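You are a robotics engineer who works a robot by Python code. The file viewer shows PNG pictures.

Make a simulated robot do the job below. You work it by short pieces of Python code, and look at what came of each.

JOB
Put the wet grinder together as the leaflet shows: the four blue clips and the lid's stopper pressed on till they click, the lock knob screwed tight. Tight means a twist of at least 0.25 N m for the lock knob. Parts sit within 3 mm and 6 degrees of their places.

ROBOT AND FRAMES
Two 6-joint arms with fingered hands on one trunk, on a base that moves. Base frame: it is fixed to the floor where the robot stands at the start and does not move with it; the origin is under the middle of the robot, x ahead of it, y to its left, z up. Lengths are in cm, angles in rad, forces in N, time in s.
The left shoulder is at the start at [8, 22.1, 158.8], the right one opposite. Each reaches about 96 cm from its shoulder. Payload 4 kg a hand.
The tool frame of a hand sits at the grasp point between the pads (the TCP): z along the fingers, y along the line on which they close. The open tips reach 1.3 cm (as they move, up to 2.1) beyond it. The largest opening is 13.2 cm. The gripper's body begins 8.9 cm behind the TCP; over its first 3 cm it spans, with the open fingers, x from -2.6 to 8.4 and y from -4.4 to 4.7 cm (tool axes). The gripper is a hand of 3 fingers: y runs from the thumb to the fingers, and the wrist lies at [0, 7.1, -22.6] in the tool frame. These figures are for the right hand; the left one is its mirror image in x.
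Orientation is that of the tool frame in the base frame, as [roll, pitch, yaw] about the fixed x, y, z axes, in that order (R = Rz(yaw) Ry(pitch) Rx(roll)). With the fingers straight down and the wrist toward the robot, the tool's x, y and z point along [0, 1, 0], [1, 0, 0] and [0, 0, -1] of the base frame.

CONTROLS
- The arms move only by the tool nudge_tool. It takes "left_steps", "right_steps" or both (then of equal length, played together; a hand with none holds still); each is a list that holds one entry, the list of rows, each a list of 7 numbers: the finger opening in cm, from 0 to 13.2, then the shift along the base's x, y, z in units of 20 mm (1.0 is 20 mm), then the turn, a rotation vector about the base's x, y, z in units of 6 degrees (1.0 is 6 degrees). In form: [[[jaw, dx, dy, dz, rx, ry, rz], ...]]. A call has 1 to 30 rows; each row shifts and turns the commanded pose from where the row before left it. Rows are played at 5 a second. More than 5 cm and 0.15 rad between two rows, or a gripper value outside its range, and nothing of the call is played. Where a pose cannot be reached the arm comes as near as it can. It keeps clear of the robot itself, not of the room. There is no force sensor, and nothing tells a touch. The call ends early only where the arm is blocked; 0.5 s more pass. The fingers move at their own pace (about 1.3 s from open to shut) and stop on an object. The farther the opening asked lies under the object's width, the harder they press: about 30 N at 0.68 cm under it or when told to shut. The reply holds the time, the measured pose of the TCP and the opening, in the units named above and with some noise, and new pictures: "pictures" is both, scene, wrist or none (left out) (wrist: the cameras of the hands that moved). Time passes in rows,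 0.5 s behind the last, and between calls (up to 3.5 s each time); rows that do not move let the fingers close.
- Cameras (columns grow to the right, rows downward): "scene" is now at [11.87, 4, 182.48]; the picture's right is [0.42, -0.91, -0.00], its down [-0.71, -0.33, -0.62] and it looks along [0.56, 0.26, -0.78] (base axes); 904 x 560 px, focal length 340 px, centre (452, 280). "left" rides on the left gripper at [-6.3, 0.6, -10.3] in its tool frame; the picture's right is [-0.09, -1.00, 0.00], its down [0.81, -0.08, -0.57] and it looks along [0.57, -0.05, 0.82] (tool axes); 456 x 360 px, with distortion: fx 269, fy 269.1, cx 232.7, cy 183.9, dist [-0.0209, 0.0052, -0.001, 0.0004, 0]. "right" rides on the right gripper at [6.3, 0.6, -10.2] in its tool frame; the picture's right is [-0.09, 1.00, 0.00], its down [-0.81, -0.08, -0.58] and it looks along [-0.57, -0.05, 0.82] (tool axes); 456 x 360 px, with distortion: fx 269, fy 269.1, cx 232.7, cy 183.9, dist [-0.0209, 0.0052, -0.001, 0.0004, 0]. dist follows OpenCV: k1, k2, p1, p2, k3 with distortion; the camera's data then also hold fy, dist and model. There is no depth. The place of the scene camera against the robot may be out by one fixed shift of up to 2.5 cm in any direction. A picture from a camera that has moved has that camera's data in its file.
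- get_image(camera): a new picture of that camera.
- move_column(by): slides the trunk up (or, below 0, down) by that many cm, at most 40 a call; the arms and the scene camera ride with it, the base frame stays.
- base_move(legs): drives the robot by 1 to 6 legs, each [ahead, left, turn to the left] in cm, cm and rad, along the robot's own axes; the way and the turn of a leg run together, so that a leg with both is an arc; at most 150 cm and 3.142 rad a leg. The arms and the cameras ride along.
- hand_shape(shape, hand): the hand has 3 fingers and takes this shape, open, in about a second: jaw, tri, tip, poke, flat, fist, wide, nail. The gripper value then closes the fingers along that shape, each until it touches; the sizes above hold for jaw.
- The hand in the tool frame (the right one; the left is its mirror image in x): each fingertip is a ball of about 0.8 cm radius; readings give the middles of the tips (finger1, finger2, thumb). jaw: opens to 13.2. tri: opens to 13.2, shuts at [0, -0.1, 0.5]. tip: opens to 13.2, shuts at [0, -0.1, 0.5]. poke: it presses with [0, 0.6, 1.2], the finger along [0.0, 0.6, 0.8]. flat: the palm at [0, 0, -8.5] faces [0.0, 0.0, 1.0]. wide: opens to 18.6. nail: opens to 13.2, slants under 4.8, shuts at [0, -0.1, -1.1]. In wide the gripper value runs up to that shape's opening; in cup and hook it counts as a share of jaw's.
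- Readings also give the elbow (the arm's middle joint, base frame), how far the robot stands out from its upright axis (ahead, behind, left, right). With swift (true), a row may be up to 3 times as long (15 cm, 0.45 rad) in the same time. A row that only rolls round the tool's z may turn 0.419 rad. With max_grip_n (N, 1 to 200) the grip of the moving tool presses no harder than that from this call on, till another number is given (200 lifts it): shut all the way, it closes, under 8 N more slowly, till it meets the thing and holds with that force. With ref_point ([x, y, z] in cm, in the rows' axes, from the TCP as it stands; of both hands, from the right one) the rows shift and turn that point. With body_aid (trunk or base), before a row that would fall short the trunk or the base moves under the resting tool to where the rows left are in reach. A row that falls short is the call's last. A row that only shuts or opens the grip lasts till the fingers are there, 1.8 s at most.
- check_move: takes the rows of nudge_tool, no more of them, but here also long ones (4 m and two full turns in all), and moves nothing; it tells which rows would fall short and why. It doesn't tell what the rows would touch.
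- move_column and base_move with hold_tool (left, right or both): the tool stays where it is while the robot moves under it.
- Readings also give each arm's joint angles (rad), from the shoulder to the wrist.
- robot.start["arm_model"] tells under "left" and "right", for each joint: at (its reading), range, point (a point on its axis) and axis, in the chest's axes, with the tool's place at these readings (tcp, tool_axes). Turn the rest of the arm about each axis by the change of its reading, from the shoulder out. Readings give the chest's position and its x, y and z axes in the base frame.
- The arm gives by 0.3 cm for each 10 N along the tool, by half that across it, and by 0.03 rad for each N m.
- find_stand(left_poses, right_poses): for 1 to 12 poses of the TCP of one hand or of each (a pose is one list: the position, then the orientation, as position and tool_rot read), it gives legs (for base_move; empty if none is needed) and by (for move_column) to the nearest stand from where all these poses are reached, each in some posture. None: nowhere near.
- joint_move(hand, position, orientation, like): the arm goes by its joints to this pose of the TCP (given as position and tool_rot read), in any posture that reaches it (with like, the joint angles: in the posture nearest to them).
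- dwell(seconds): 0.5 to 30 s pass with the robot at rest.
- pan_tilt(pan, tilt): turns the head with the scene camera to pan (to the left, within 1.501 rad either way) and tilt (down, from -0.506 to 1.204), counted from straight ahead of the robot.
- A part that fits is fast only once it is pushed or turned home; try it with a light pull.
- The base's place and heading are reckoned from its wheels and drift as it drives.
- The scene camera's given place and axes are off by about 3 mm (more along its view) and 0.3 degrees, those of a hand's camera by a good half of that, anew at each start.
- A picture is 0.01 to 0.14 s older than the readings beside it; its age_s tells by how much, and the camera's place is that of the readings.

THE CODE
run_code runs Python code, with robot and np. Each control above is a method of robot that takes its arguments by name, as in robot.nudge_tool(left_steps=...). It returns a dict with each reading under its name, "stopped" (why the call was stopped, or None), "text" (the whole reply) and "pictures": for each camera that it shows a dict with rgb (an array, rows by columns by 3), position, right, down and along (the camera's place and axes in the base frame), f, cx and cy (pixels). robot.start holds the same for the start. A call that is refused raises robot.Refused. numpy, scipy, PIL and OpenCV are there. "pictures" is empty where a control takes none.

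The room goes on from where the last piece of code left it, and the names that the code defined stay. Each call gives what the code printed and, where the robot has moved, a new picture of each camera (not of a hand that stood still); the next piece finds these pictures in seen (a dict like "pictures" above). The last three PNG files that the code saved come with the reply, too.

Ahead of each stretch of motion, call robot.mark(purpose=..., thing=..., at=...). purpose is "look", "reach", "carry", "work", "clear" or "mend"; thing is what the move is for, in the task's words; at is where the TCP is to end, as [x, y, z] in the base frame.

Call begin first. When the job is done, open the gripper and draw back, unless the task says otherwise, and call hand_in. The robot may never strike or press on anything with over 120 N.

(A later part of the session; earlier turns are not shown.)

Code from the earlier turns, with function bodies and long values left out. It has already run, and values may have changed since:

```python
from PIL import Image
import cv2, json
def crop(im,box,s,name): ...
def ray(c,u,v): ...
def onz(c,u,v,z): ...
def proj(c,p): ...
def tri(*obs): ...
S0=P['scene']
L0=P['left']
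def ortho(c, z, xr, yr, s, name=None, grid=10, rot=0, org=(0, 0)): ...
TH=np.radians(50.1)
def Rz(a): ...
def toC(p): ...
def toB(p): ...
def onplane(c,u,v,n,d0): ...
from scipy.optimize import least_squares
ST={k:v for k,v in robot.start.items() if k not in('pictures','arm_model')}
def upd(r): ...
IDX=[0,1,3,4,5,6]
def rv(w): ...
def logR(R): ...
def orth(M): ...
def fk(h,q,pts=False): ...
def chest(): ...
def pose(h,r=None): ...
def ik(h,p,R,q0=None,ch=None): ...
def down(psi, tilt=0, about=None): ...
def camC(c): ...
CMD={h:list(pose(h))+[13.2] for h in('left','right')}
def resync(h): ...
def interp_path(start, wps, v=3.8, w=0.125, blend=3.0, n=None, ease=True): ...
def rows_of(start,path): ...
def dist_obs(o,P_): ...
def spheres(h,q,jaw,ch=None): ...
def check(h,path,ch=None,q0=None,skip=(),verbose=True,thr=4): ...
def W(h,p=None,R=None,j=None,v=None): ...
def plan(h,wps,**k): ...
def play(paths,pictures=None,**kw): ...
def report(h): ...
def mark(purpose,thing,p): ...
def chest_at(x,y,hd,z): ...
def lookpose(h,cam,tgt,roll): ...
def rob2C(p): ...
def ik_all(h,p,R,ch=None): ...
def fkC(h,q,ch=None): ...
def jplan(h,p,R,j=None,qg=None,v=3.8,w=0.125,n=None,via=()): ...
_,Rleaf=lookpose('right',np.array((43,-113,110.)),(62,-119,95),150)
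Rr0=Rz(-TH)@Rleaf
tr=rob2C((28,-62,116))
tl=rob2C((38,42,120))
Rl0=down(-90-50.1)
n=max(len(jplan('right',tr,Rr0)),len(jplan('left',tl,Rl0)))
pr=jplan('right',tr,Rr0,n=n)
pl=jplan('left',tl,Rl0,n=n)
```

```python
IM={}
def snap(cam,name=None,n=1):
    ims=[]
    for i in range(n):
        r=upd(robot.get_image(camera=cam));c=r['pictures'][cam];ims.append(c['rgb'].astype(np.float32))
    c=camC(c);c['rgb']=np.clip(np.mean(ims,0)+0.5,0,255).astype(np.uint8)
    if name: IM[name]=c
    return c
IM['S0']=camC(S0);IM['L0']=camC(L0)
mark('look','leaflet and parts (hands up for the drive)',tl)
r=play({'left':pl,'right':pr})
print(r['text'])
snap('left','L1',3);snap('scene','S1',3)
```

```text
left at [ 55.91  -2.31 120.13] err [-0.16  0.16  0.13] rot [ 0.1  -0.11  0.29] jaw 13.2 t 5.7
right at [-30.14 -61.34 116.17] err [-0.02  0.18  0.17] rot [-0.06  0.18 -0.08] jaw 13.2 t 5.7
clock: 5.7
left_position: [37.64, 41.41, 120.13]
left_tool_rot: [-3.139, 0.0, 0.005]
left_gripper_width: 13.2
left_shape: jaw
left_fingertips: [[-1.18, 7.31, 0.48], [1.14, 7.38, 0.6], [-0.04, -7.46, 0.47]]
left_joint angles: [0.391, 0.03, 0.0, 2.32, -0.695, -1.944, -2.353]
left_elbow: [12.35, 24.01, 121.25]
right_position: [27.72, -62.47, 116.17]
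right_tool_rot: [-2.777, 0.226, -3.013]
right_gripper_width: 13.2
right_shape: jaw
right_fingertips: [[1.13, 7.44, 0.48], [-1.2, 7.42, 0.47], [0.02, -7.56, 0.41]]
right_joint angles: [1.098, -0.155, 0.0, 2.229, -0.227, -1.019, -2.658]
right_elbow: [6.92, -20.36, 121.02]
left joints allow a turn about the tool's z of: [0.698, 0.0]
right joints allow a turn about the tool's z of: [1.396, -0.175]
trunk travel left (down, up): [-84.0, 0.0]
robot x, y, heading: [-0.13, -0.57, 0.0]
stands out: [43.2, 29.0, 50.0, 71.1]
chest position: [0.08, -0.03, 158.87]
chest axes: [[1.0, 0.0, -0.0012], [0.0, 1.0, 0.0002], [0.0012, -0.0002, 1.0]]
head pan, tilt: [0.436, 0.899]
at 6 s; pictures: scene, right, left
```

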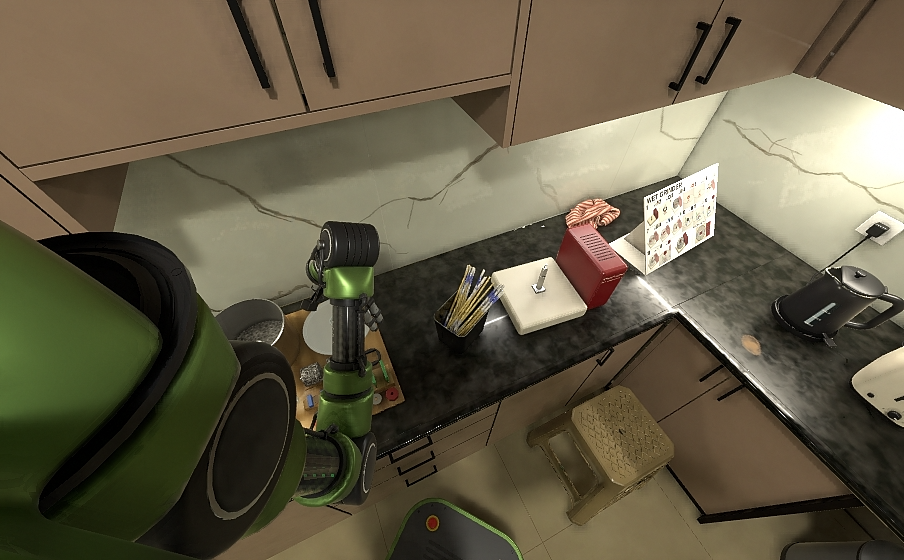

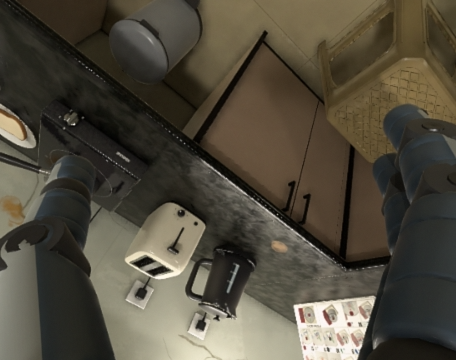

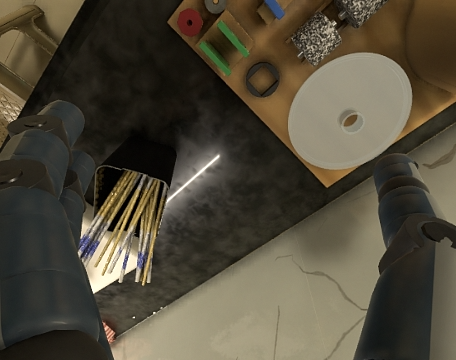

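```python
def leg_to(xc,yc,hd_deg):
    x,y,hd=ST['robot x, y, heading'];t=toB((xc,yc,0))
    d=(Rz(-hd)@(t-[x,y,0]))[:2];th=TH+np.radians(hd_deg)-hd
    if abs(th)>1e-4:
        V=np.array([[np.sin(th),-(1-np.cos(th))],[1-np.cos(th),np.sin(th)]])/th;d=np.linalg.solve(V,d)
    return [float(d[0]),float(d[1]),float(th)]
def robC():
    x,y,hd=ST['robot x, y, heading'];return np.r_[toC((x,y,0))[:2],np.degrees(hd-TH)]
leg=leg_to(6.5,-29,0);print(leg)
mark('look','leaflet (drive to the work stand)',(34.5,-91,116))
r=upd(robot.base_move(legs=[leg]));print(r['text']);print(robC())
resync('left');resync('right')
snap('left','L2',3);snap('right','R2',3);snap('scene','S2',3)
```

```text
[19.130230562718147, -23.810044505658976, 0.8744099552491591]
clock: 9.2
left_position: [19.59, 42.57, 120.15]
left_tool_rot: [3.141, -0.002, 0.862]
left_gripper_width: 13.2
left_shape: jaw
left_fingertips: [[-1.18, 7.31, 0.48], [1.14, 7.38, 0.6], [-0.04, -7.46, 0.47]]
left_joint angles: [0.391, 0.03, 0.0, 2.321, -0.695, -1.944, -2.353]
left_elbow: [16.37, 12.28, 121.36]
right_position: [91.62, -32.89, 116.33]
right_tool_rot: [-2.778, 0.227, -2.155]
right_gripper_width: 13.2
right_shape: jaw
right_fingertips: [[1.13, 7.44, 0.48], [-1.2, 7.42, 0.47], [0.02, -7.56, 0.41]]
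right_joint angles: [1.098, -0.155, 0.0, 2.229, -0.227, -1.019, -2.658]
right_elbow: [46.21, -20.85, 121.49]
trunk travel left (down, up): [-84.0, 0.0]
robot x, y, heading: [26.28, -13.04, 0.857]
stands out: [43.1, 29.0, 50.0, 71.1]
chest position: [26.41, -12.74, 158.64]
chest axes: [[0.6551, 0.7555, -0.0009], [-0.7555, 0.6551, -0.0001], [0.0005, 0.0008, 1.0]]
head pan, tilt: [0.436, 0.899]
[  6.85 -28.53  -1.  ]
at 9 s; pictures: scene, right, left
```

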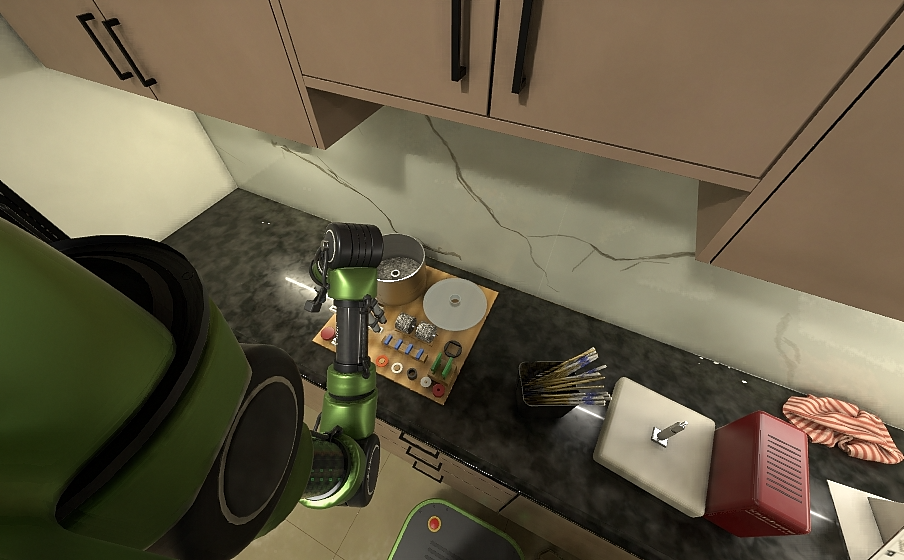

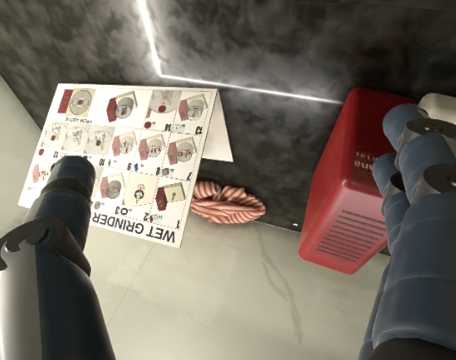

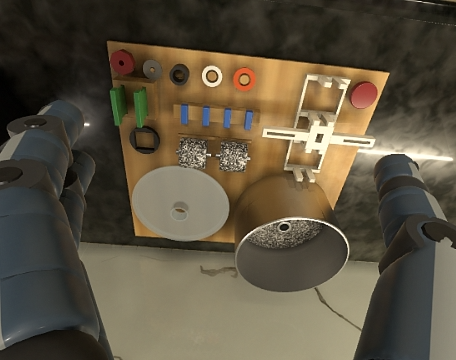

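```python
def show(c,box=None,s=3,name='a.png',rot=False,grid=None,gamma=1.0):
    im=c['rgb']
    if gamma!=1: im=(255*(im/255.)**gamma).astype(np.uint8)
    x0,y0,x1,y1=box or (0,0,im.shape[1],im.shape[0])
    o=np.ascontiguousarray(cv2.resize(im[y0:y1,x0:x1],None,fx=s,fy=s,interpolation=cv2.INTER_CUBIC))
    if grid:
        for x in range(int(np.ceil(x0/grid)*grid),x1,grid):
            X=int((x-x0+.5)*s);cv2.putText(o,str(x),(X-10,12),0,0.4,(0,255,255),1)
            for y in range(int(np.ceil(y0/grid)*grid),y1,grid):
                Y=int((y-y0+.5)*s);cv2.drawMarker(o,(X,Y),(0,255,255),0,5,1)
                if x==int(np.ceil(x0/grid)*grid): cv2.putText(o,str(y),(2,Y+4),0,0.4,(0,255,255),1)
    if rot: o=o[::-1,::-1]
    if name: Image.fromarray(o).save(name)
    return o
show(IM['L2'],(95,30,400,300),4,'a.png',rot=True)
show(IM['R2'],(10,70,240,260),5,'b.png',grid=20)
R2=IM['R2'];S1=IM['S1'];S2=IM['S2'];L2=IM['L2'];L1=IM['L1']
print(tri((S1,646.5,274.5),(R2,217,89)),tri((S1,715,235.5),(R2,57,83)),tri((S1,644,197),(R2,181,248)),tri((S1,719,163),(R2,18,206)))
print('board',tri((S2,443.5,404),(L2,107,41)),tri((S2,498.5,291),(L2,135,236)),tri((S2,313,340),(L2,389,72)))
```

```text
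(array([  52.71, -108.4 ,   81.38]), [1.04, 1.04]) (array([  61.3 , -162.75,   73.06]), [0.42, 0.42]) (array([  69.39, -107.9 ,  106.73]), [0.74, 0.74]) (array([  73.9 , -152.74,  106.15]), [0.14, 0.14])
board (array([47.45, -8.57, 81.03]), [0.94, 0.94]) (array([ 94.87, -10.09,  79.28]), [0.78, 0.78]) (array([44.96, 30.53, 96.63]), [0.43, 0.43])
at 9 s; pictures: a.png, b.png
```

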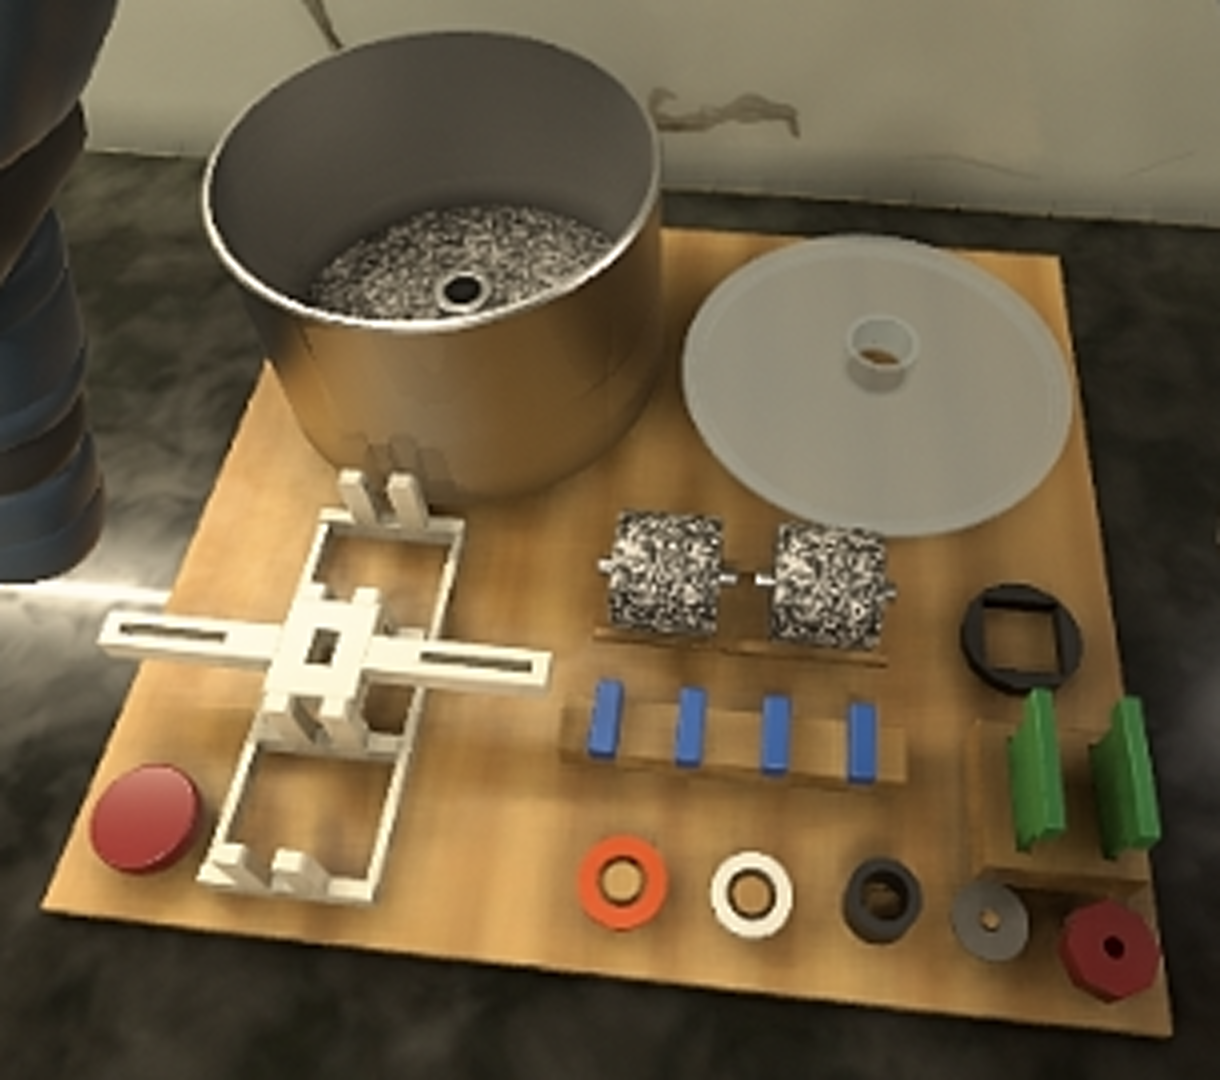

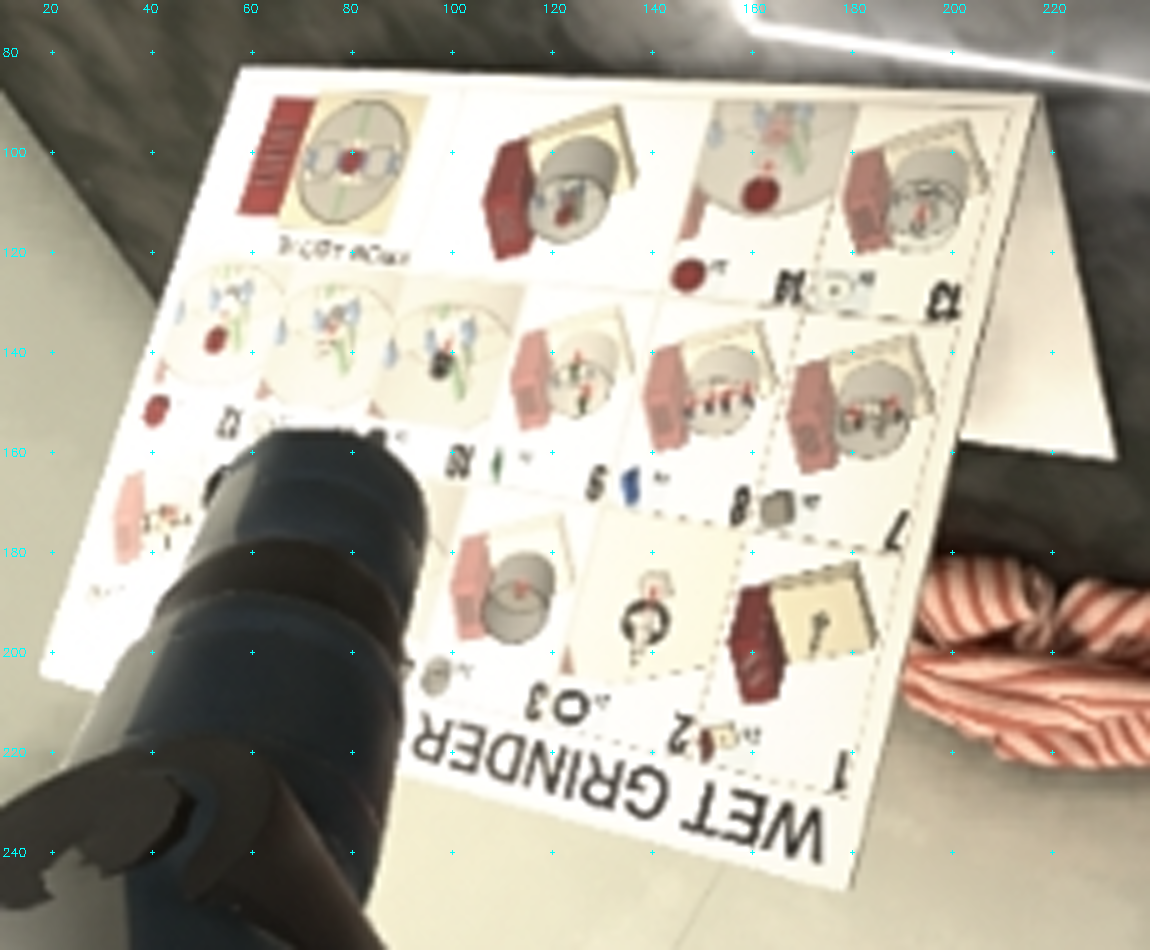

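```python
mark('look','leaflet',(33.5,-91,96.3))
r=upd(robot.move_column(by=-20));print(r['stopped'],ST['chest position'])
for h in CMD: resync(h)
print(pose('left')[0],pose('right')[0])
snap('left','L3',4);snap('right','R3',3);snap('scene','S3',3)
R3=IM['R3'];L3=IM['L3']
for cam,tg,rolls in [((46,-114,108),(62,-119,95),(150,135)),((46,-128,108),(63,-137,95),(150,135,120,100)),((47,-132,108),(63,-140,95),(135,120,100))]:
  for roll in rolls:
    p,R=lookpose('right',np.array(cam,float),tg,roll)
    print(cam,roll,p,[q[IDX] for q in ik_all('right',p,R) if q[5]<0])
show(R3,None,2,'a.png',grid=40)
show(L3,None,2.6,'b.png',rot=True)
```

```text
None [26.43, -12.93, 138.71]
[ 45.24  12.16 100.13] [ 33.44 -91.5   96.19]
(46, -114, 108) 150 [  54.61 -117.01  100.2 ] [array([ 0.97,  0.76,  1.05, -0.41, -0.81, -2.44])]
(46, -114, 108) 135 [  54.63 -117.16  100.28] [array([ 0.97,  0.66,  1.15, -0.38, -0.62, -2.64])]
(46, -128, 108) 150 [  54.35 -132.77  100.81] []
(46, -128, 108) 135 [  54.33 -132.91  100.9 ] []
(46, -128, 108) 120 [  54.35 -133.04  101.  ] []
(46, -128, 108) 100 [  54.41 -133.17  101.18] []
(47, -132, 108) 135 [  55.22 -136.61  100.57] []
(47, -132, 108) 120 [  55.25 -136.74  100.68] []
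(47, -132, 108) 100 [  55.32 -136.87  100.84] []
at 12 s; pictures: scene, right, left, a.png, b.png
```

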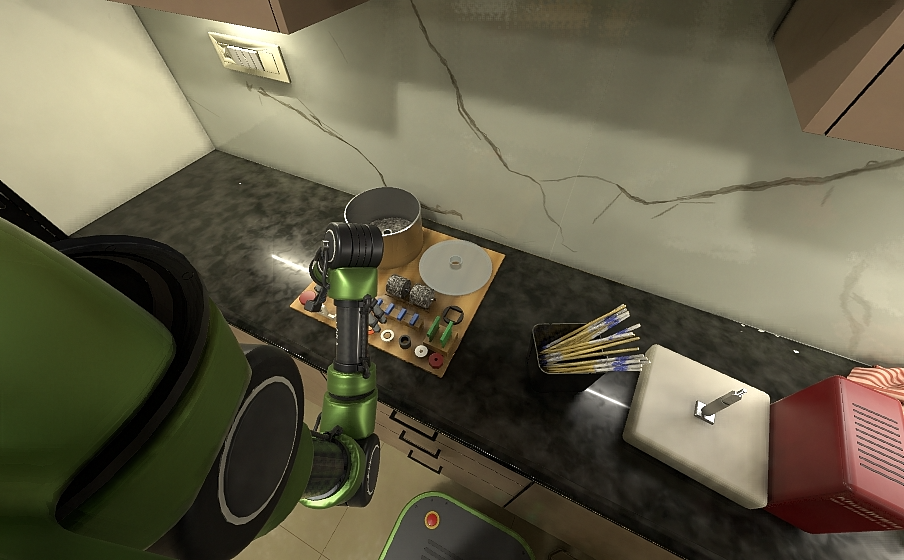

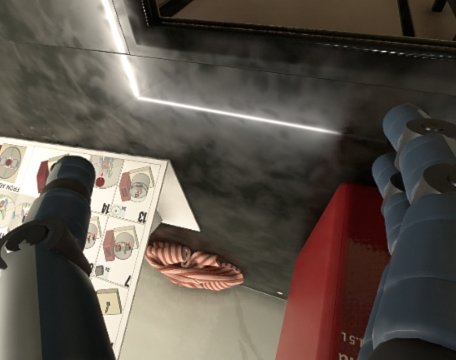

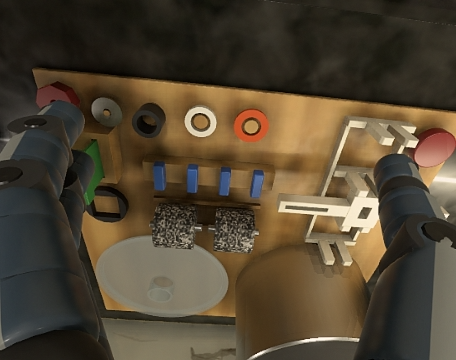

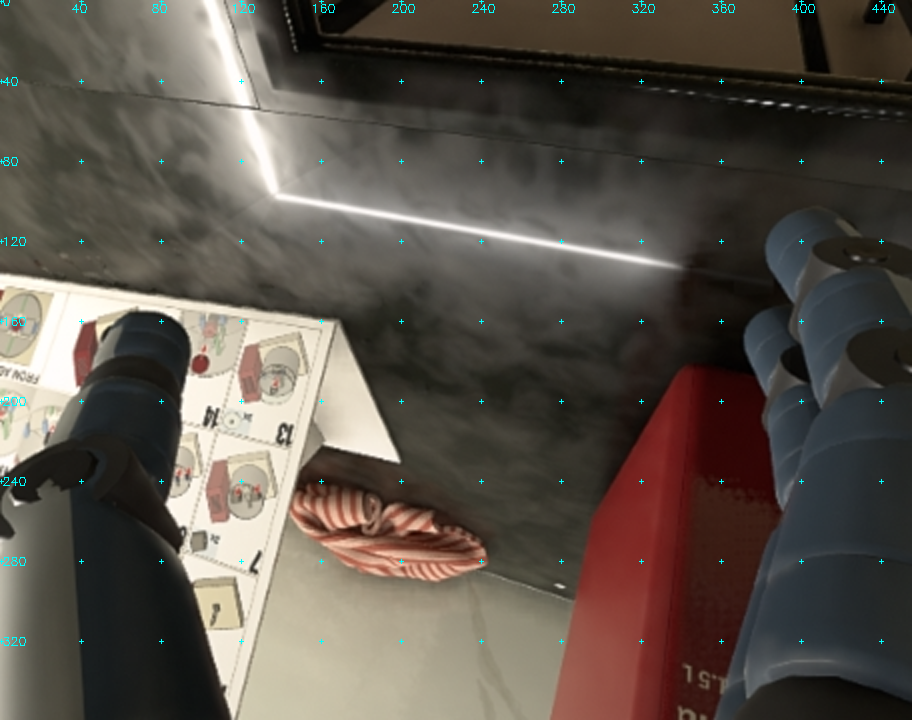

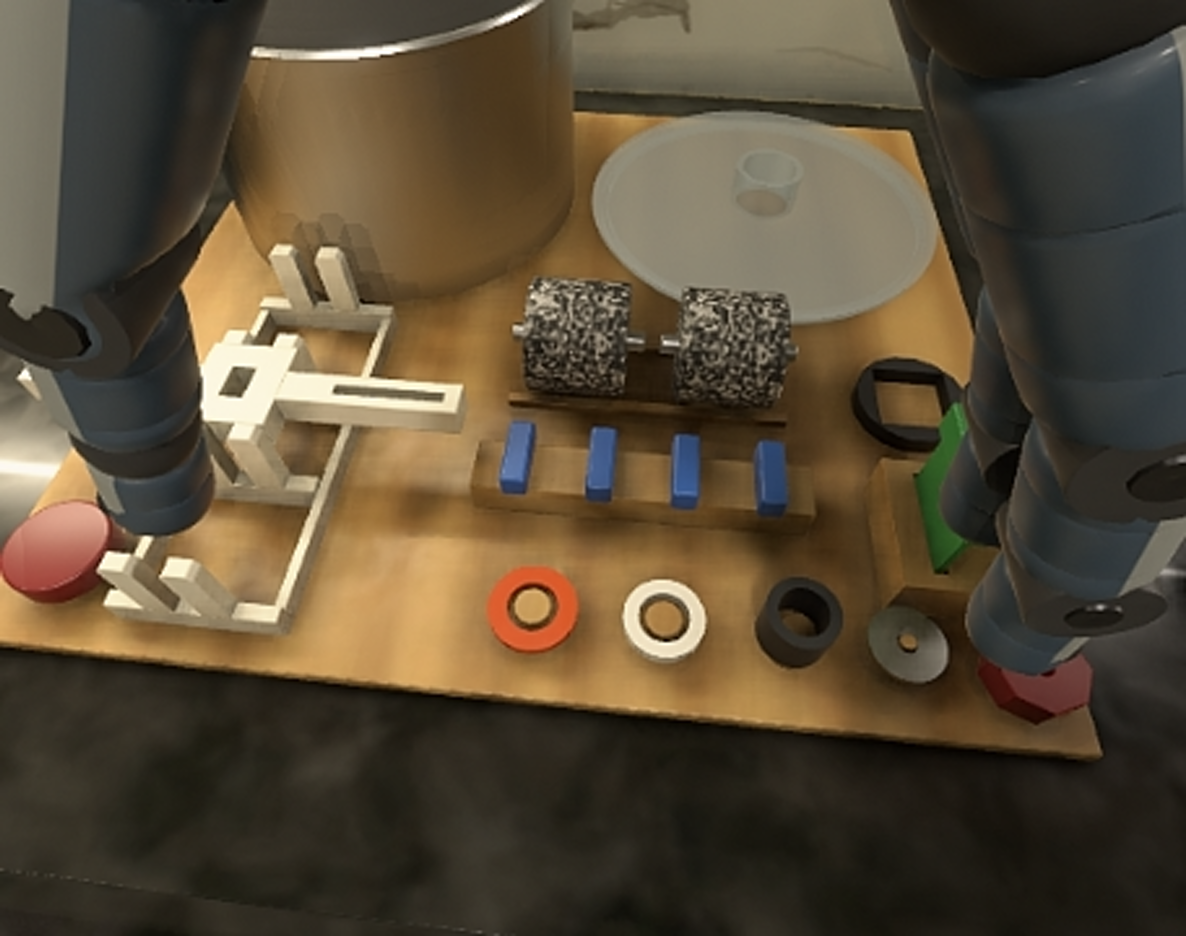

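```python
print(tri((R2,217,89),(R3,167,160)),tri((R2,233,161.5),(R3,199.5,231)))
print('board',tri((L2,107,41),(L3,32.5,68)),tri((L2,135,236),(L3,105,310)))
# leaflet pose from R2 with A3-like unknown size
def leaf_model(x):
    o=x[:3];a=Rz(x[3])@np.array([0,-1.,0]);b=Rz(x[3])@np.array([np.sin(x[4]),0,np.cos(x[4])])
    return np.array([o,o+a*x[5],o+b*x[6],o+a*x[5]+b*x[6]])
f=lambda x:np.r_[(proj(R2,leaf_model(x))-[[217,89],[57.3,83],[179.5,247.5],[17.5,205]]).ravel(),proj(R3,leaf_model(x)[0])-[167,160]]
s=least_squares(f,[53,-108,82,0.1,0.5,42,30]);LF=leaf_model(s.x);print(s.x,s.fun,LF)
ln=np.cross(LF[1]-LF[0],LF[2]-LF[0]);ln/=np.linalg.norm(ln);print(ln)
for cam,tg,rolls in [((45,-122,108),(63,-134,95),(135,120,105)),((45,-125,109),(63,-136,95),(135,120,105)),((44,-127,110),(63,-138,95),(135,120,105)),((46,-114,108),(62,-118,95),(150,135))]:
  for roll in rolls:
    p,R=lookpose('right',np.array(cam,float),tg,roll)
    qs=[q for q in ik_all('right',p,R) if q[5]<0]
    print(cam,roll,p,[q[IDX] for q in qs],[min((s_[1]-LF[0])@ln-s_[2] for s_ in spheres('right',q,13.2) if s_[0] in('tip','fing','cam','palm')) for q in qs])
```

```text
(array([  51.95, -108.19,   80.67]), [0.04, 0.04]) (array([  70.75, -106.11,   80.94]), [0.04, 0.04])
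board (array([46.43, -8.  , 81.68]), [0.0, 0.0]) (array([90.66, -8.94, 82.22]), [0.0, 0.0])
[  51.93 -108.2    80.69    0.09    0.53   42.82   30.47] [-0.24 -0.25  0.04  0.17 -0.    0.29  0.06 -0.38  0.13  0.09] [[  51.93 -108.2    80.69]
 [  55.67 -150.86   80.69]
 [  67.24 -106.86  106.99]
 [  70.99 -149.52  106.99]]
[-0.86 -0.08  0.5 ]
(45, -122, 108) 135 [  53.1  -127.93  101.42] [array([ 1.01,  1.11,  0.28, -1.34, -0.43, -1.49]), array([ 1.01,  1.18,  0.14, -1.5 , -0.42, -1.32])] [np.float64(6.79158174619526), np.float64(6.7915817462292924)]
(45, -122, 108) 120 [  53.1  -128.06  101.53] [array([ 1.01,  0.95,  0.52, -1.58, -0.33, -1.47])] [np.float64(7.585590709988972)]
(45, -122, 108) 105 [  53.12 -128.16  101.66] [array([ 1.03,  0.88,  0.57, -2.34, -0.25, -0.91])] [np.float64(8.535919047213074)]
(45, -125, 109) 135 [  53.07 -130.45  101.98] [] []
(45, -125, 109) 120 [  53.07 -130.58  102.09] [] []
(45, -125, 109) 105 [  53.11 -130.68  102.21] [] []
(44, -127, 110) 135 [  52.11 -132.21  102.85] [] []
(44, -127, 110) 120 [  52.12 -132.34  102.95] [] []
(44, -127, 110) 105 [  52.16 -132.44  103.08] [] []
(46, -114, 108) 150 [  54.71 -116.49  100.13] [array([ 0.97,  0.75,  1.07, -0.34, -0.8 , -2.53])] [np.float64(5.7686114417451115)]
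(46, -114, 108) 135 [  54.74 -116.64  100.21] [array([ 0.98,  0.65,  1.17, -0.27, -0.61, -2.76])] [np.float64(6.294486447323786)]
at 12 s; pictures: none, as the robot has not moved
```

```python
def leafview(c,name,box=(0,42.8,0,30.5),s=30):
    a=(LF[1]-LF[0])/np.linalg.norm(LF[1]-LF[0]);b=(LF[2]-LF[0])/np.linalg.norm(LF[2]-LF[0])
    U,V=np.meshgrid(np.arange(box[0],box[1],1/s),np.arange(box[3],box[2],-1/s))
    uv=proj(c,LF[0]+U.reshape(-1,1)*a+V.reshape(-1,1)*b).astype(np.float32)
    o=cv2.remap(c['rgb'],uv[:,0].reshape(U.shape),uv[:,1].reshape(U.shape),cv2.INTER_LANCZOS4)
    if name: Image.fromarray(o).save(name)
    return o
p,R=lookpose('right',np.array((45.5,-114,108.5)),(61,-120,95.5),138)
pr=plan('right',[W('right',(42,-106,102),R),W('right',p,R)],v=3.2)
Q,e,wst=check('right',pr)
assert e<0.1
mark('look','leaflet',p)
r=play({'right':pr})
R4=snap('right','R4',6)
leafview(R4,'a.png')
```

```text
right rows 14 ikerr 0.00@13 margins [0.79 1.01 0.35 2.38 0.98 0.27] maxdq 0.14 qend [ 0.96  0.69  1.12 -0.48 -0.69 -2.5 ] {}
right at [  54.09 -117.92  100.65] err [ 0.22 -0.24 -0.07] rot [ 0.08  0.14 -0.17] jaw 13.2 t 16.2
at 16 s; pictures: scene, right, a.png
```

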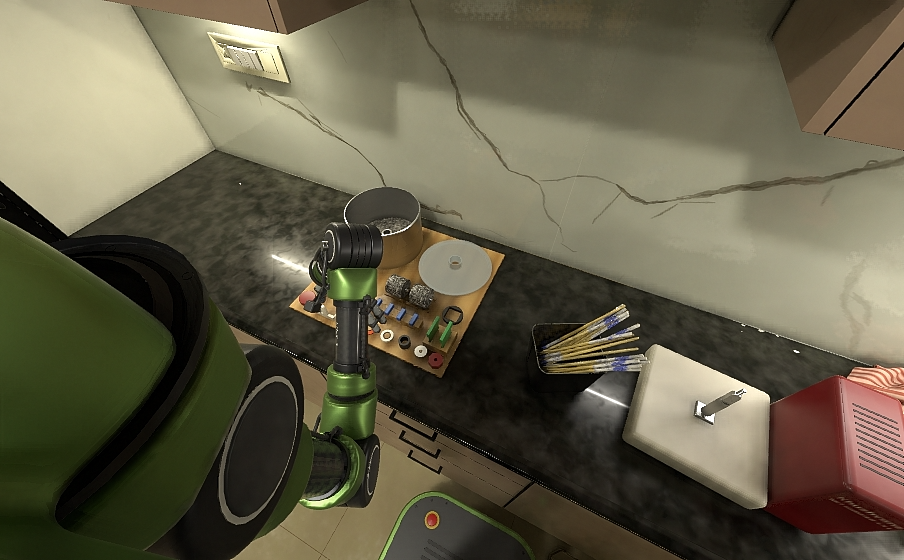

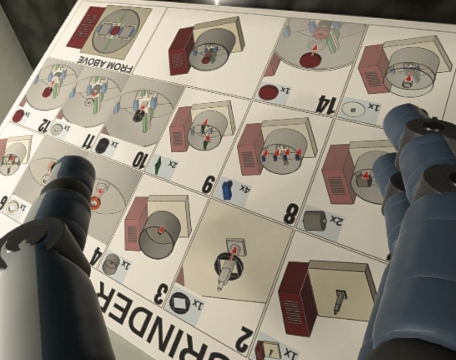

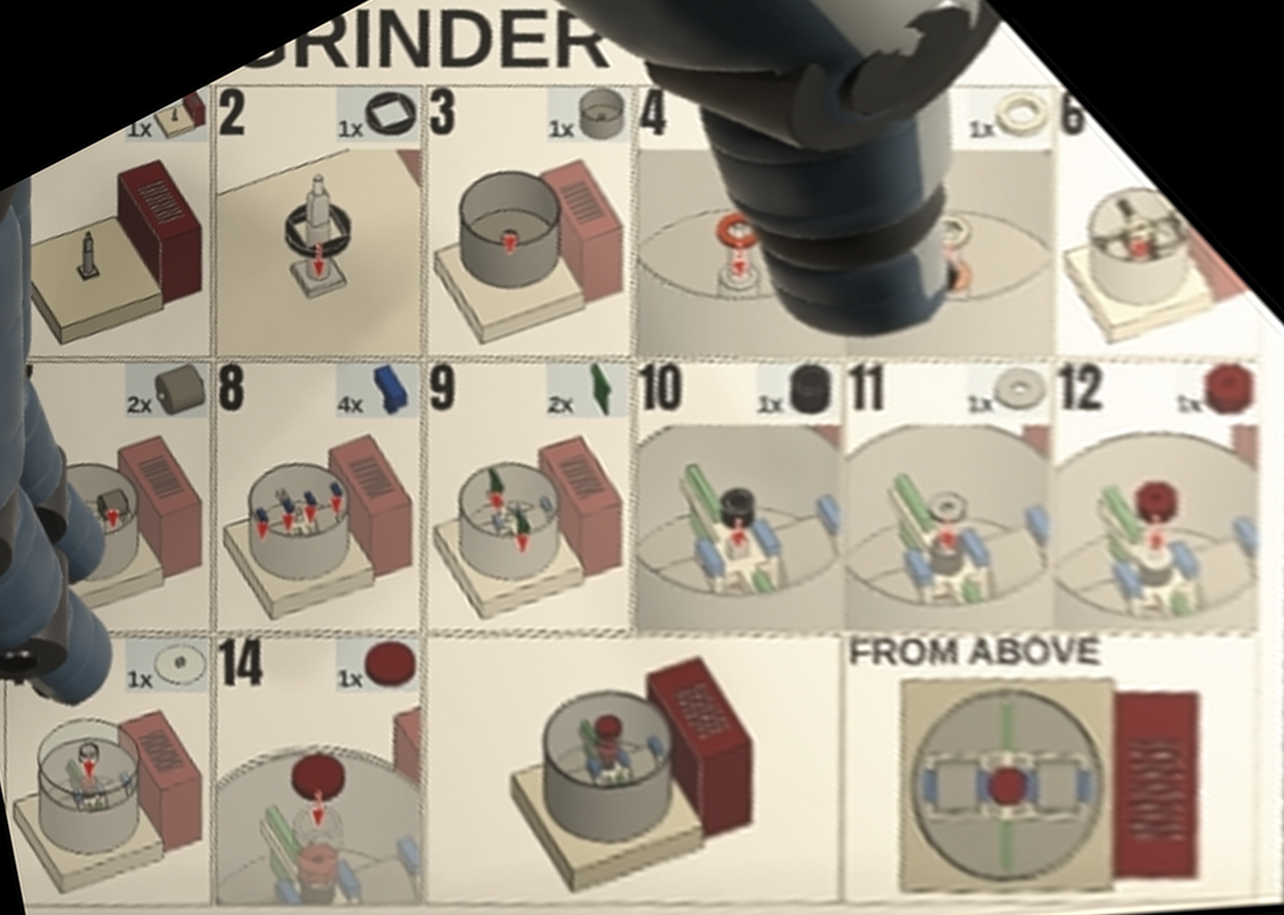

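```python
leafview(R4,'a.png',(6.5,22,9,28),60)
leafview(R4,'b.png',(20.5,42.5,0,19),55)
p,R=lookpose('right',np.array((45,-121.5,108.5)),(64,-137,96.5),128)
pr=plan('right',[W('right',p,R)],v=3.0)
Q,e,wst=check('right',pr)
```

```text
right rows 7 ikerr 0.00@0 margins [0.87 1.16 0.43 1.36 1.33 0.52] maxdq 0.27 qend [ 1.    1.    0.47 -1.5  -0.49 -1.38] {}
at 16 s; pictures: a.png, b.png
```

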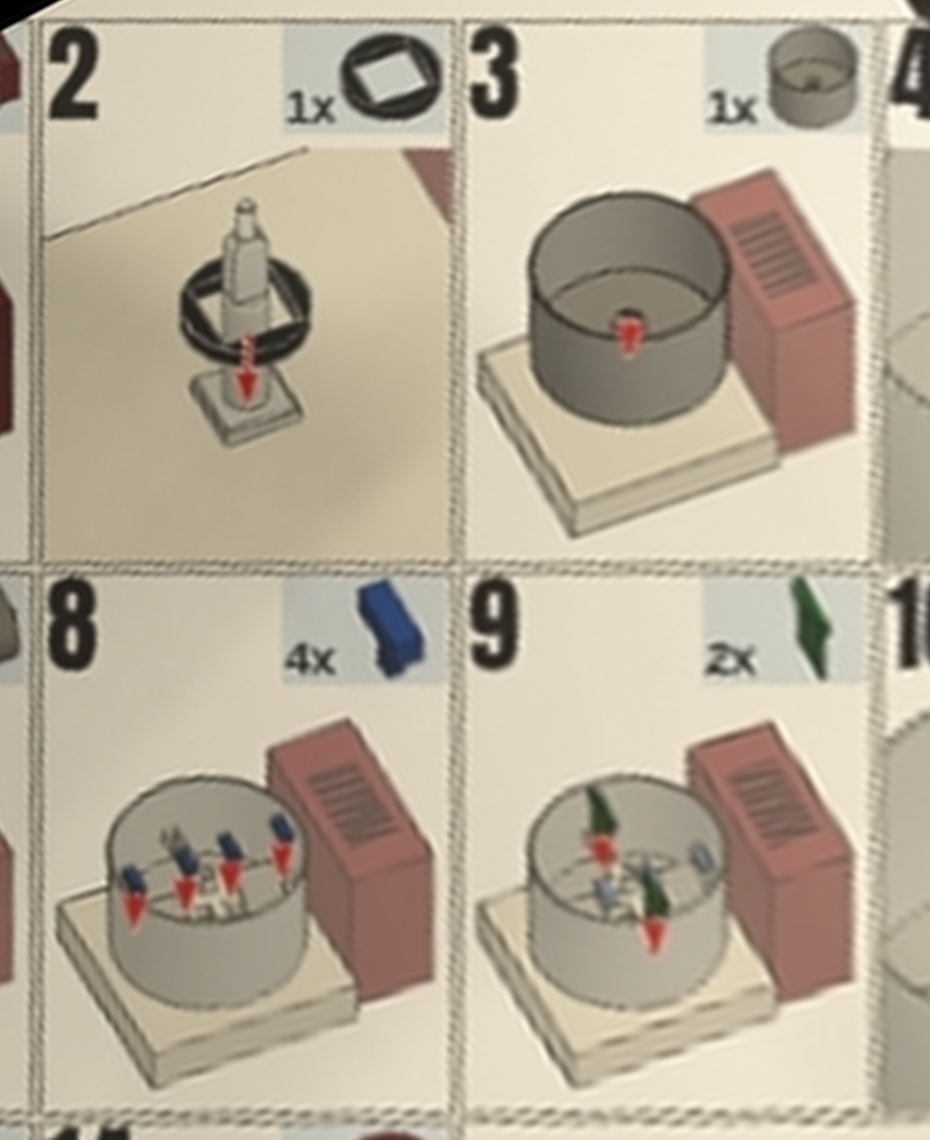

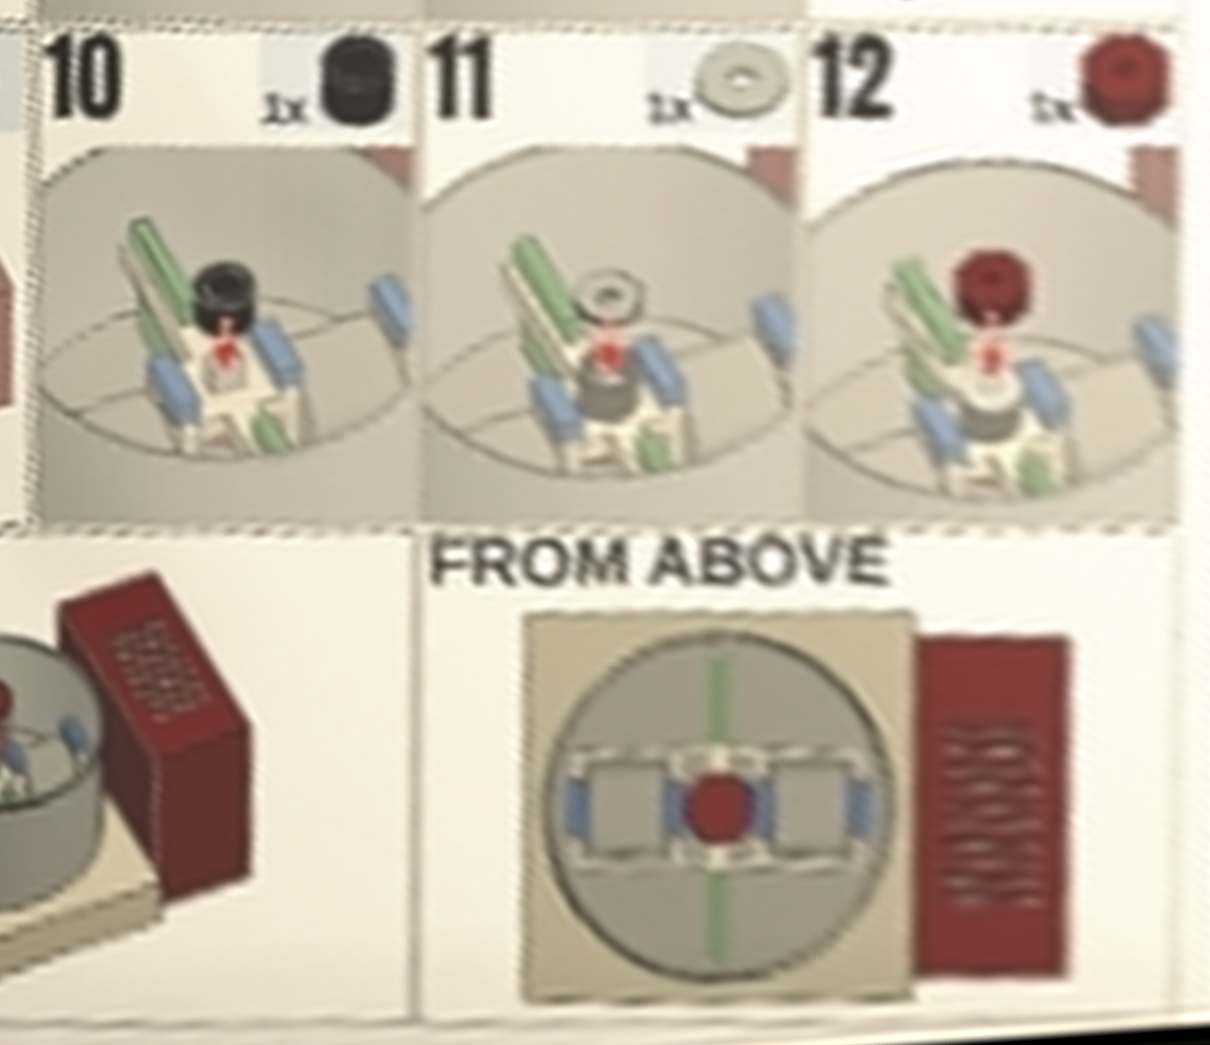

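```python
o1=show(L2,(100,35,250,170),7,None,grid=10)
Image.fromarray(o1).save('a.png')
show(L2,(225,55,395,300),5,'b.png',grid=10)
show(IM['S3'],(520,290,904,545),3,'c.png',grid=20)
```

```text
at 16 s; pictures: a.png, b.png, c.png
```

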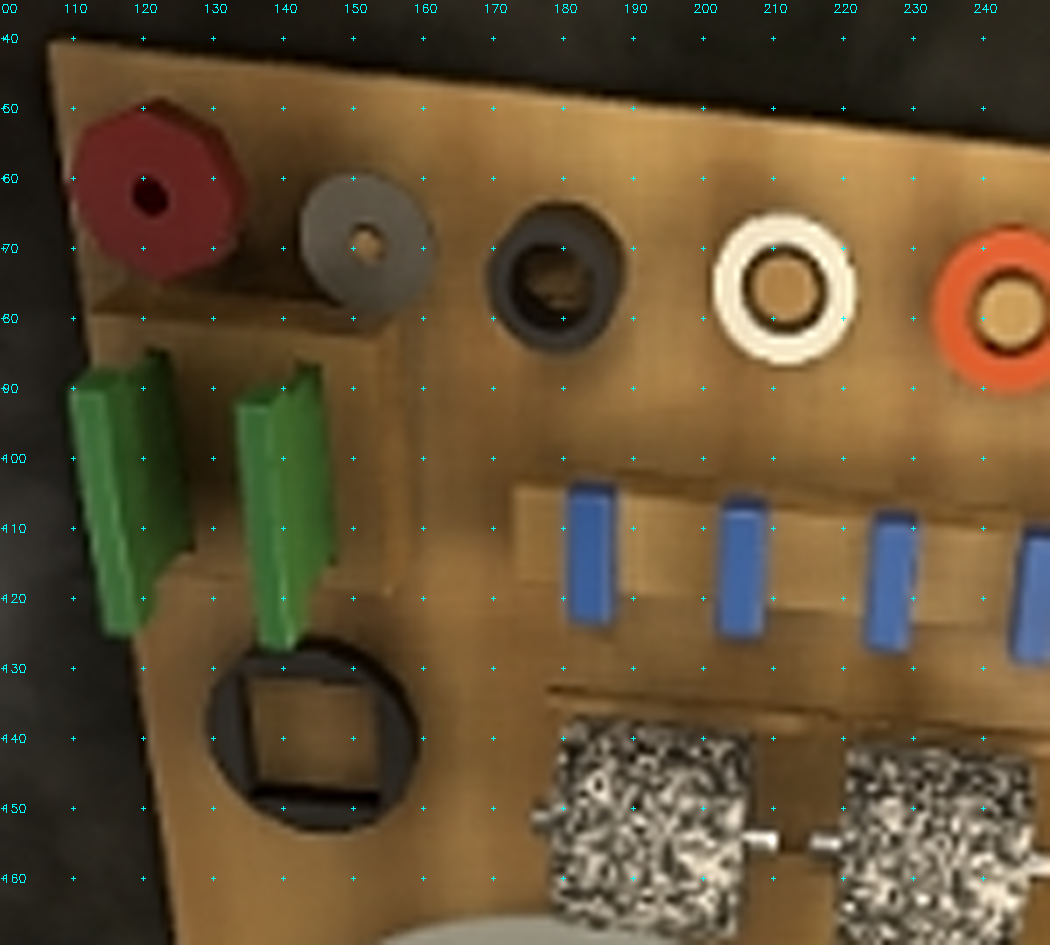

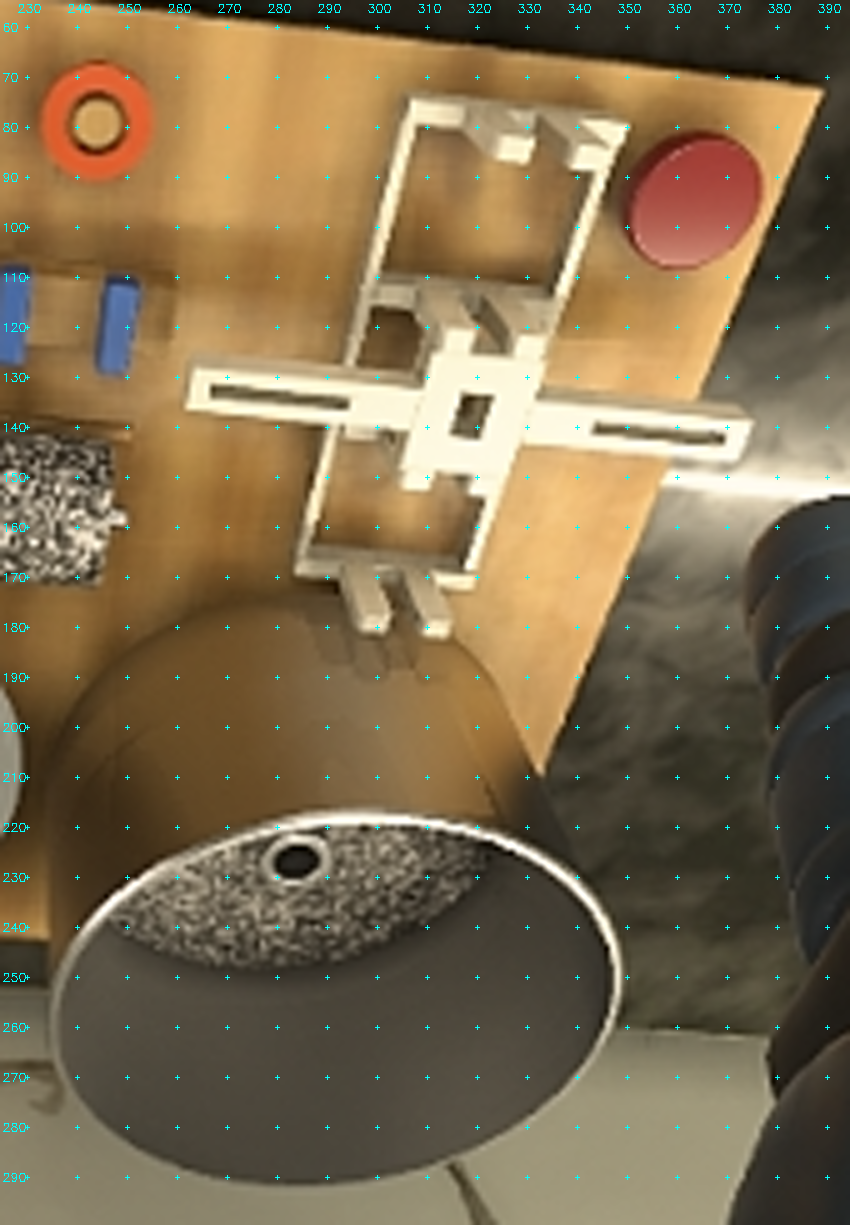

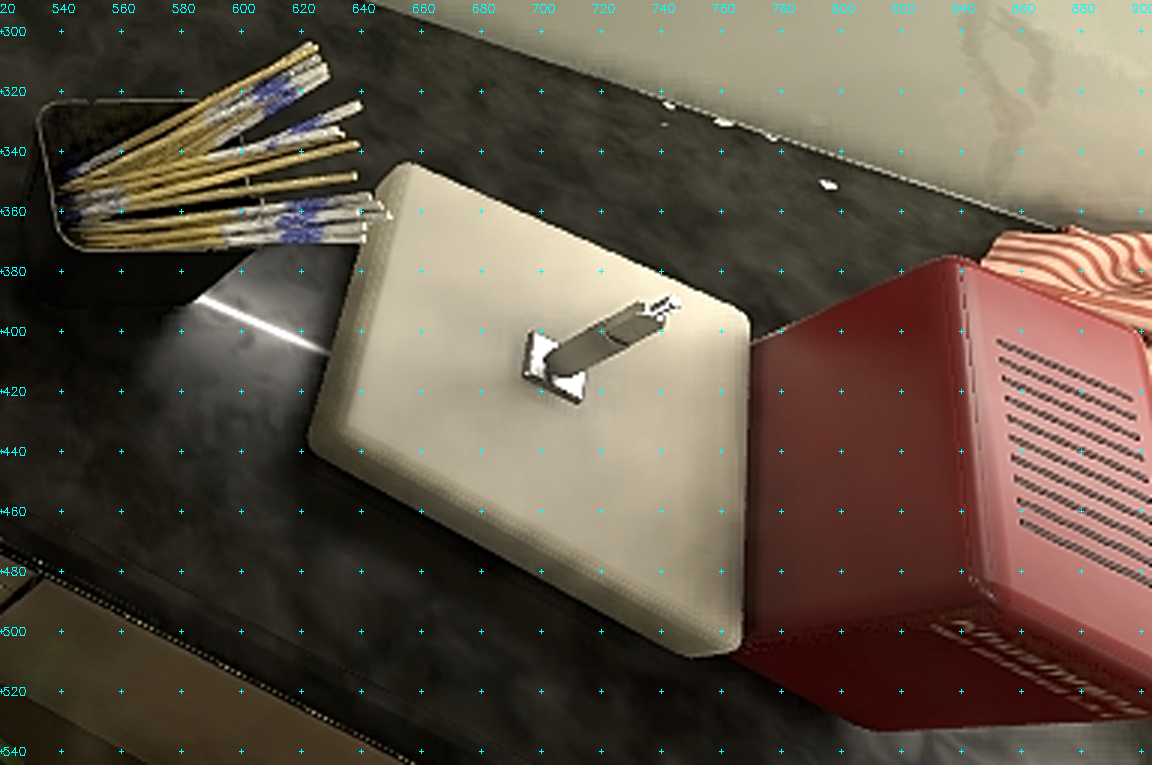

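```python
show(L3,(20,60,290,270),4.6,'a.png',grid=10)
show(L3,(230,100,456,360),4.4,'b.png',grid=10)
```

```text
at 16 s; pictures: a.png, b.png
```

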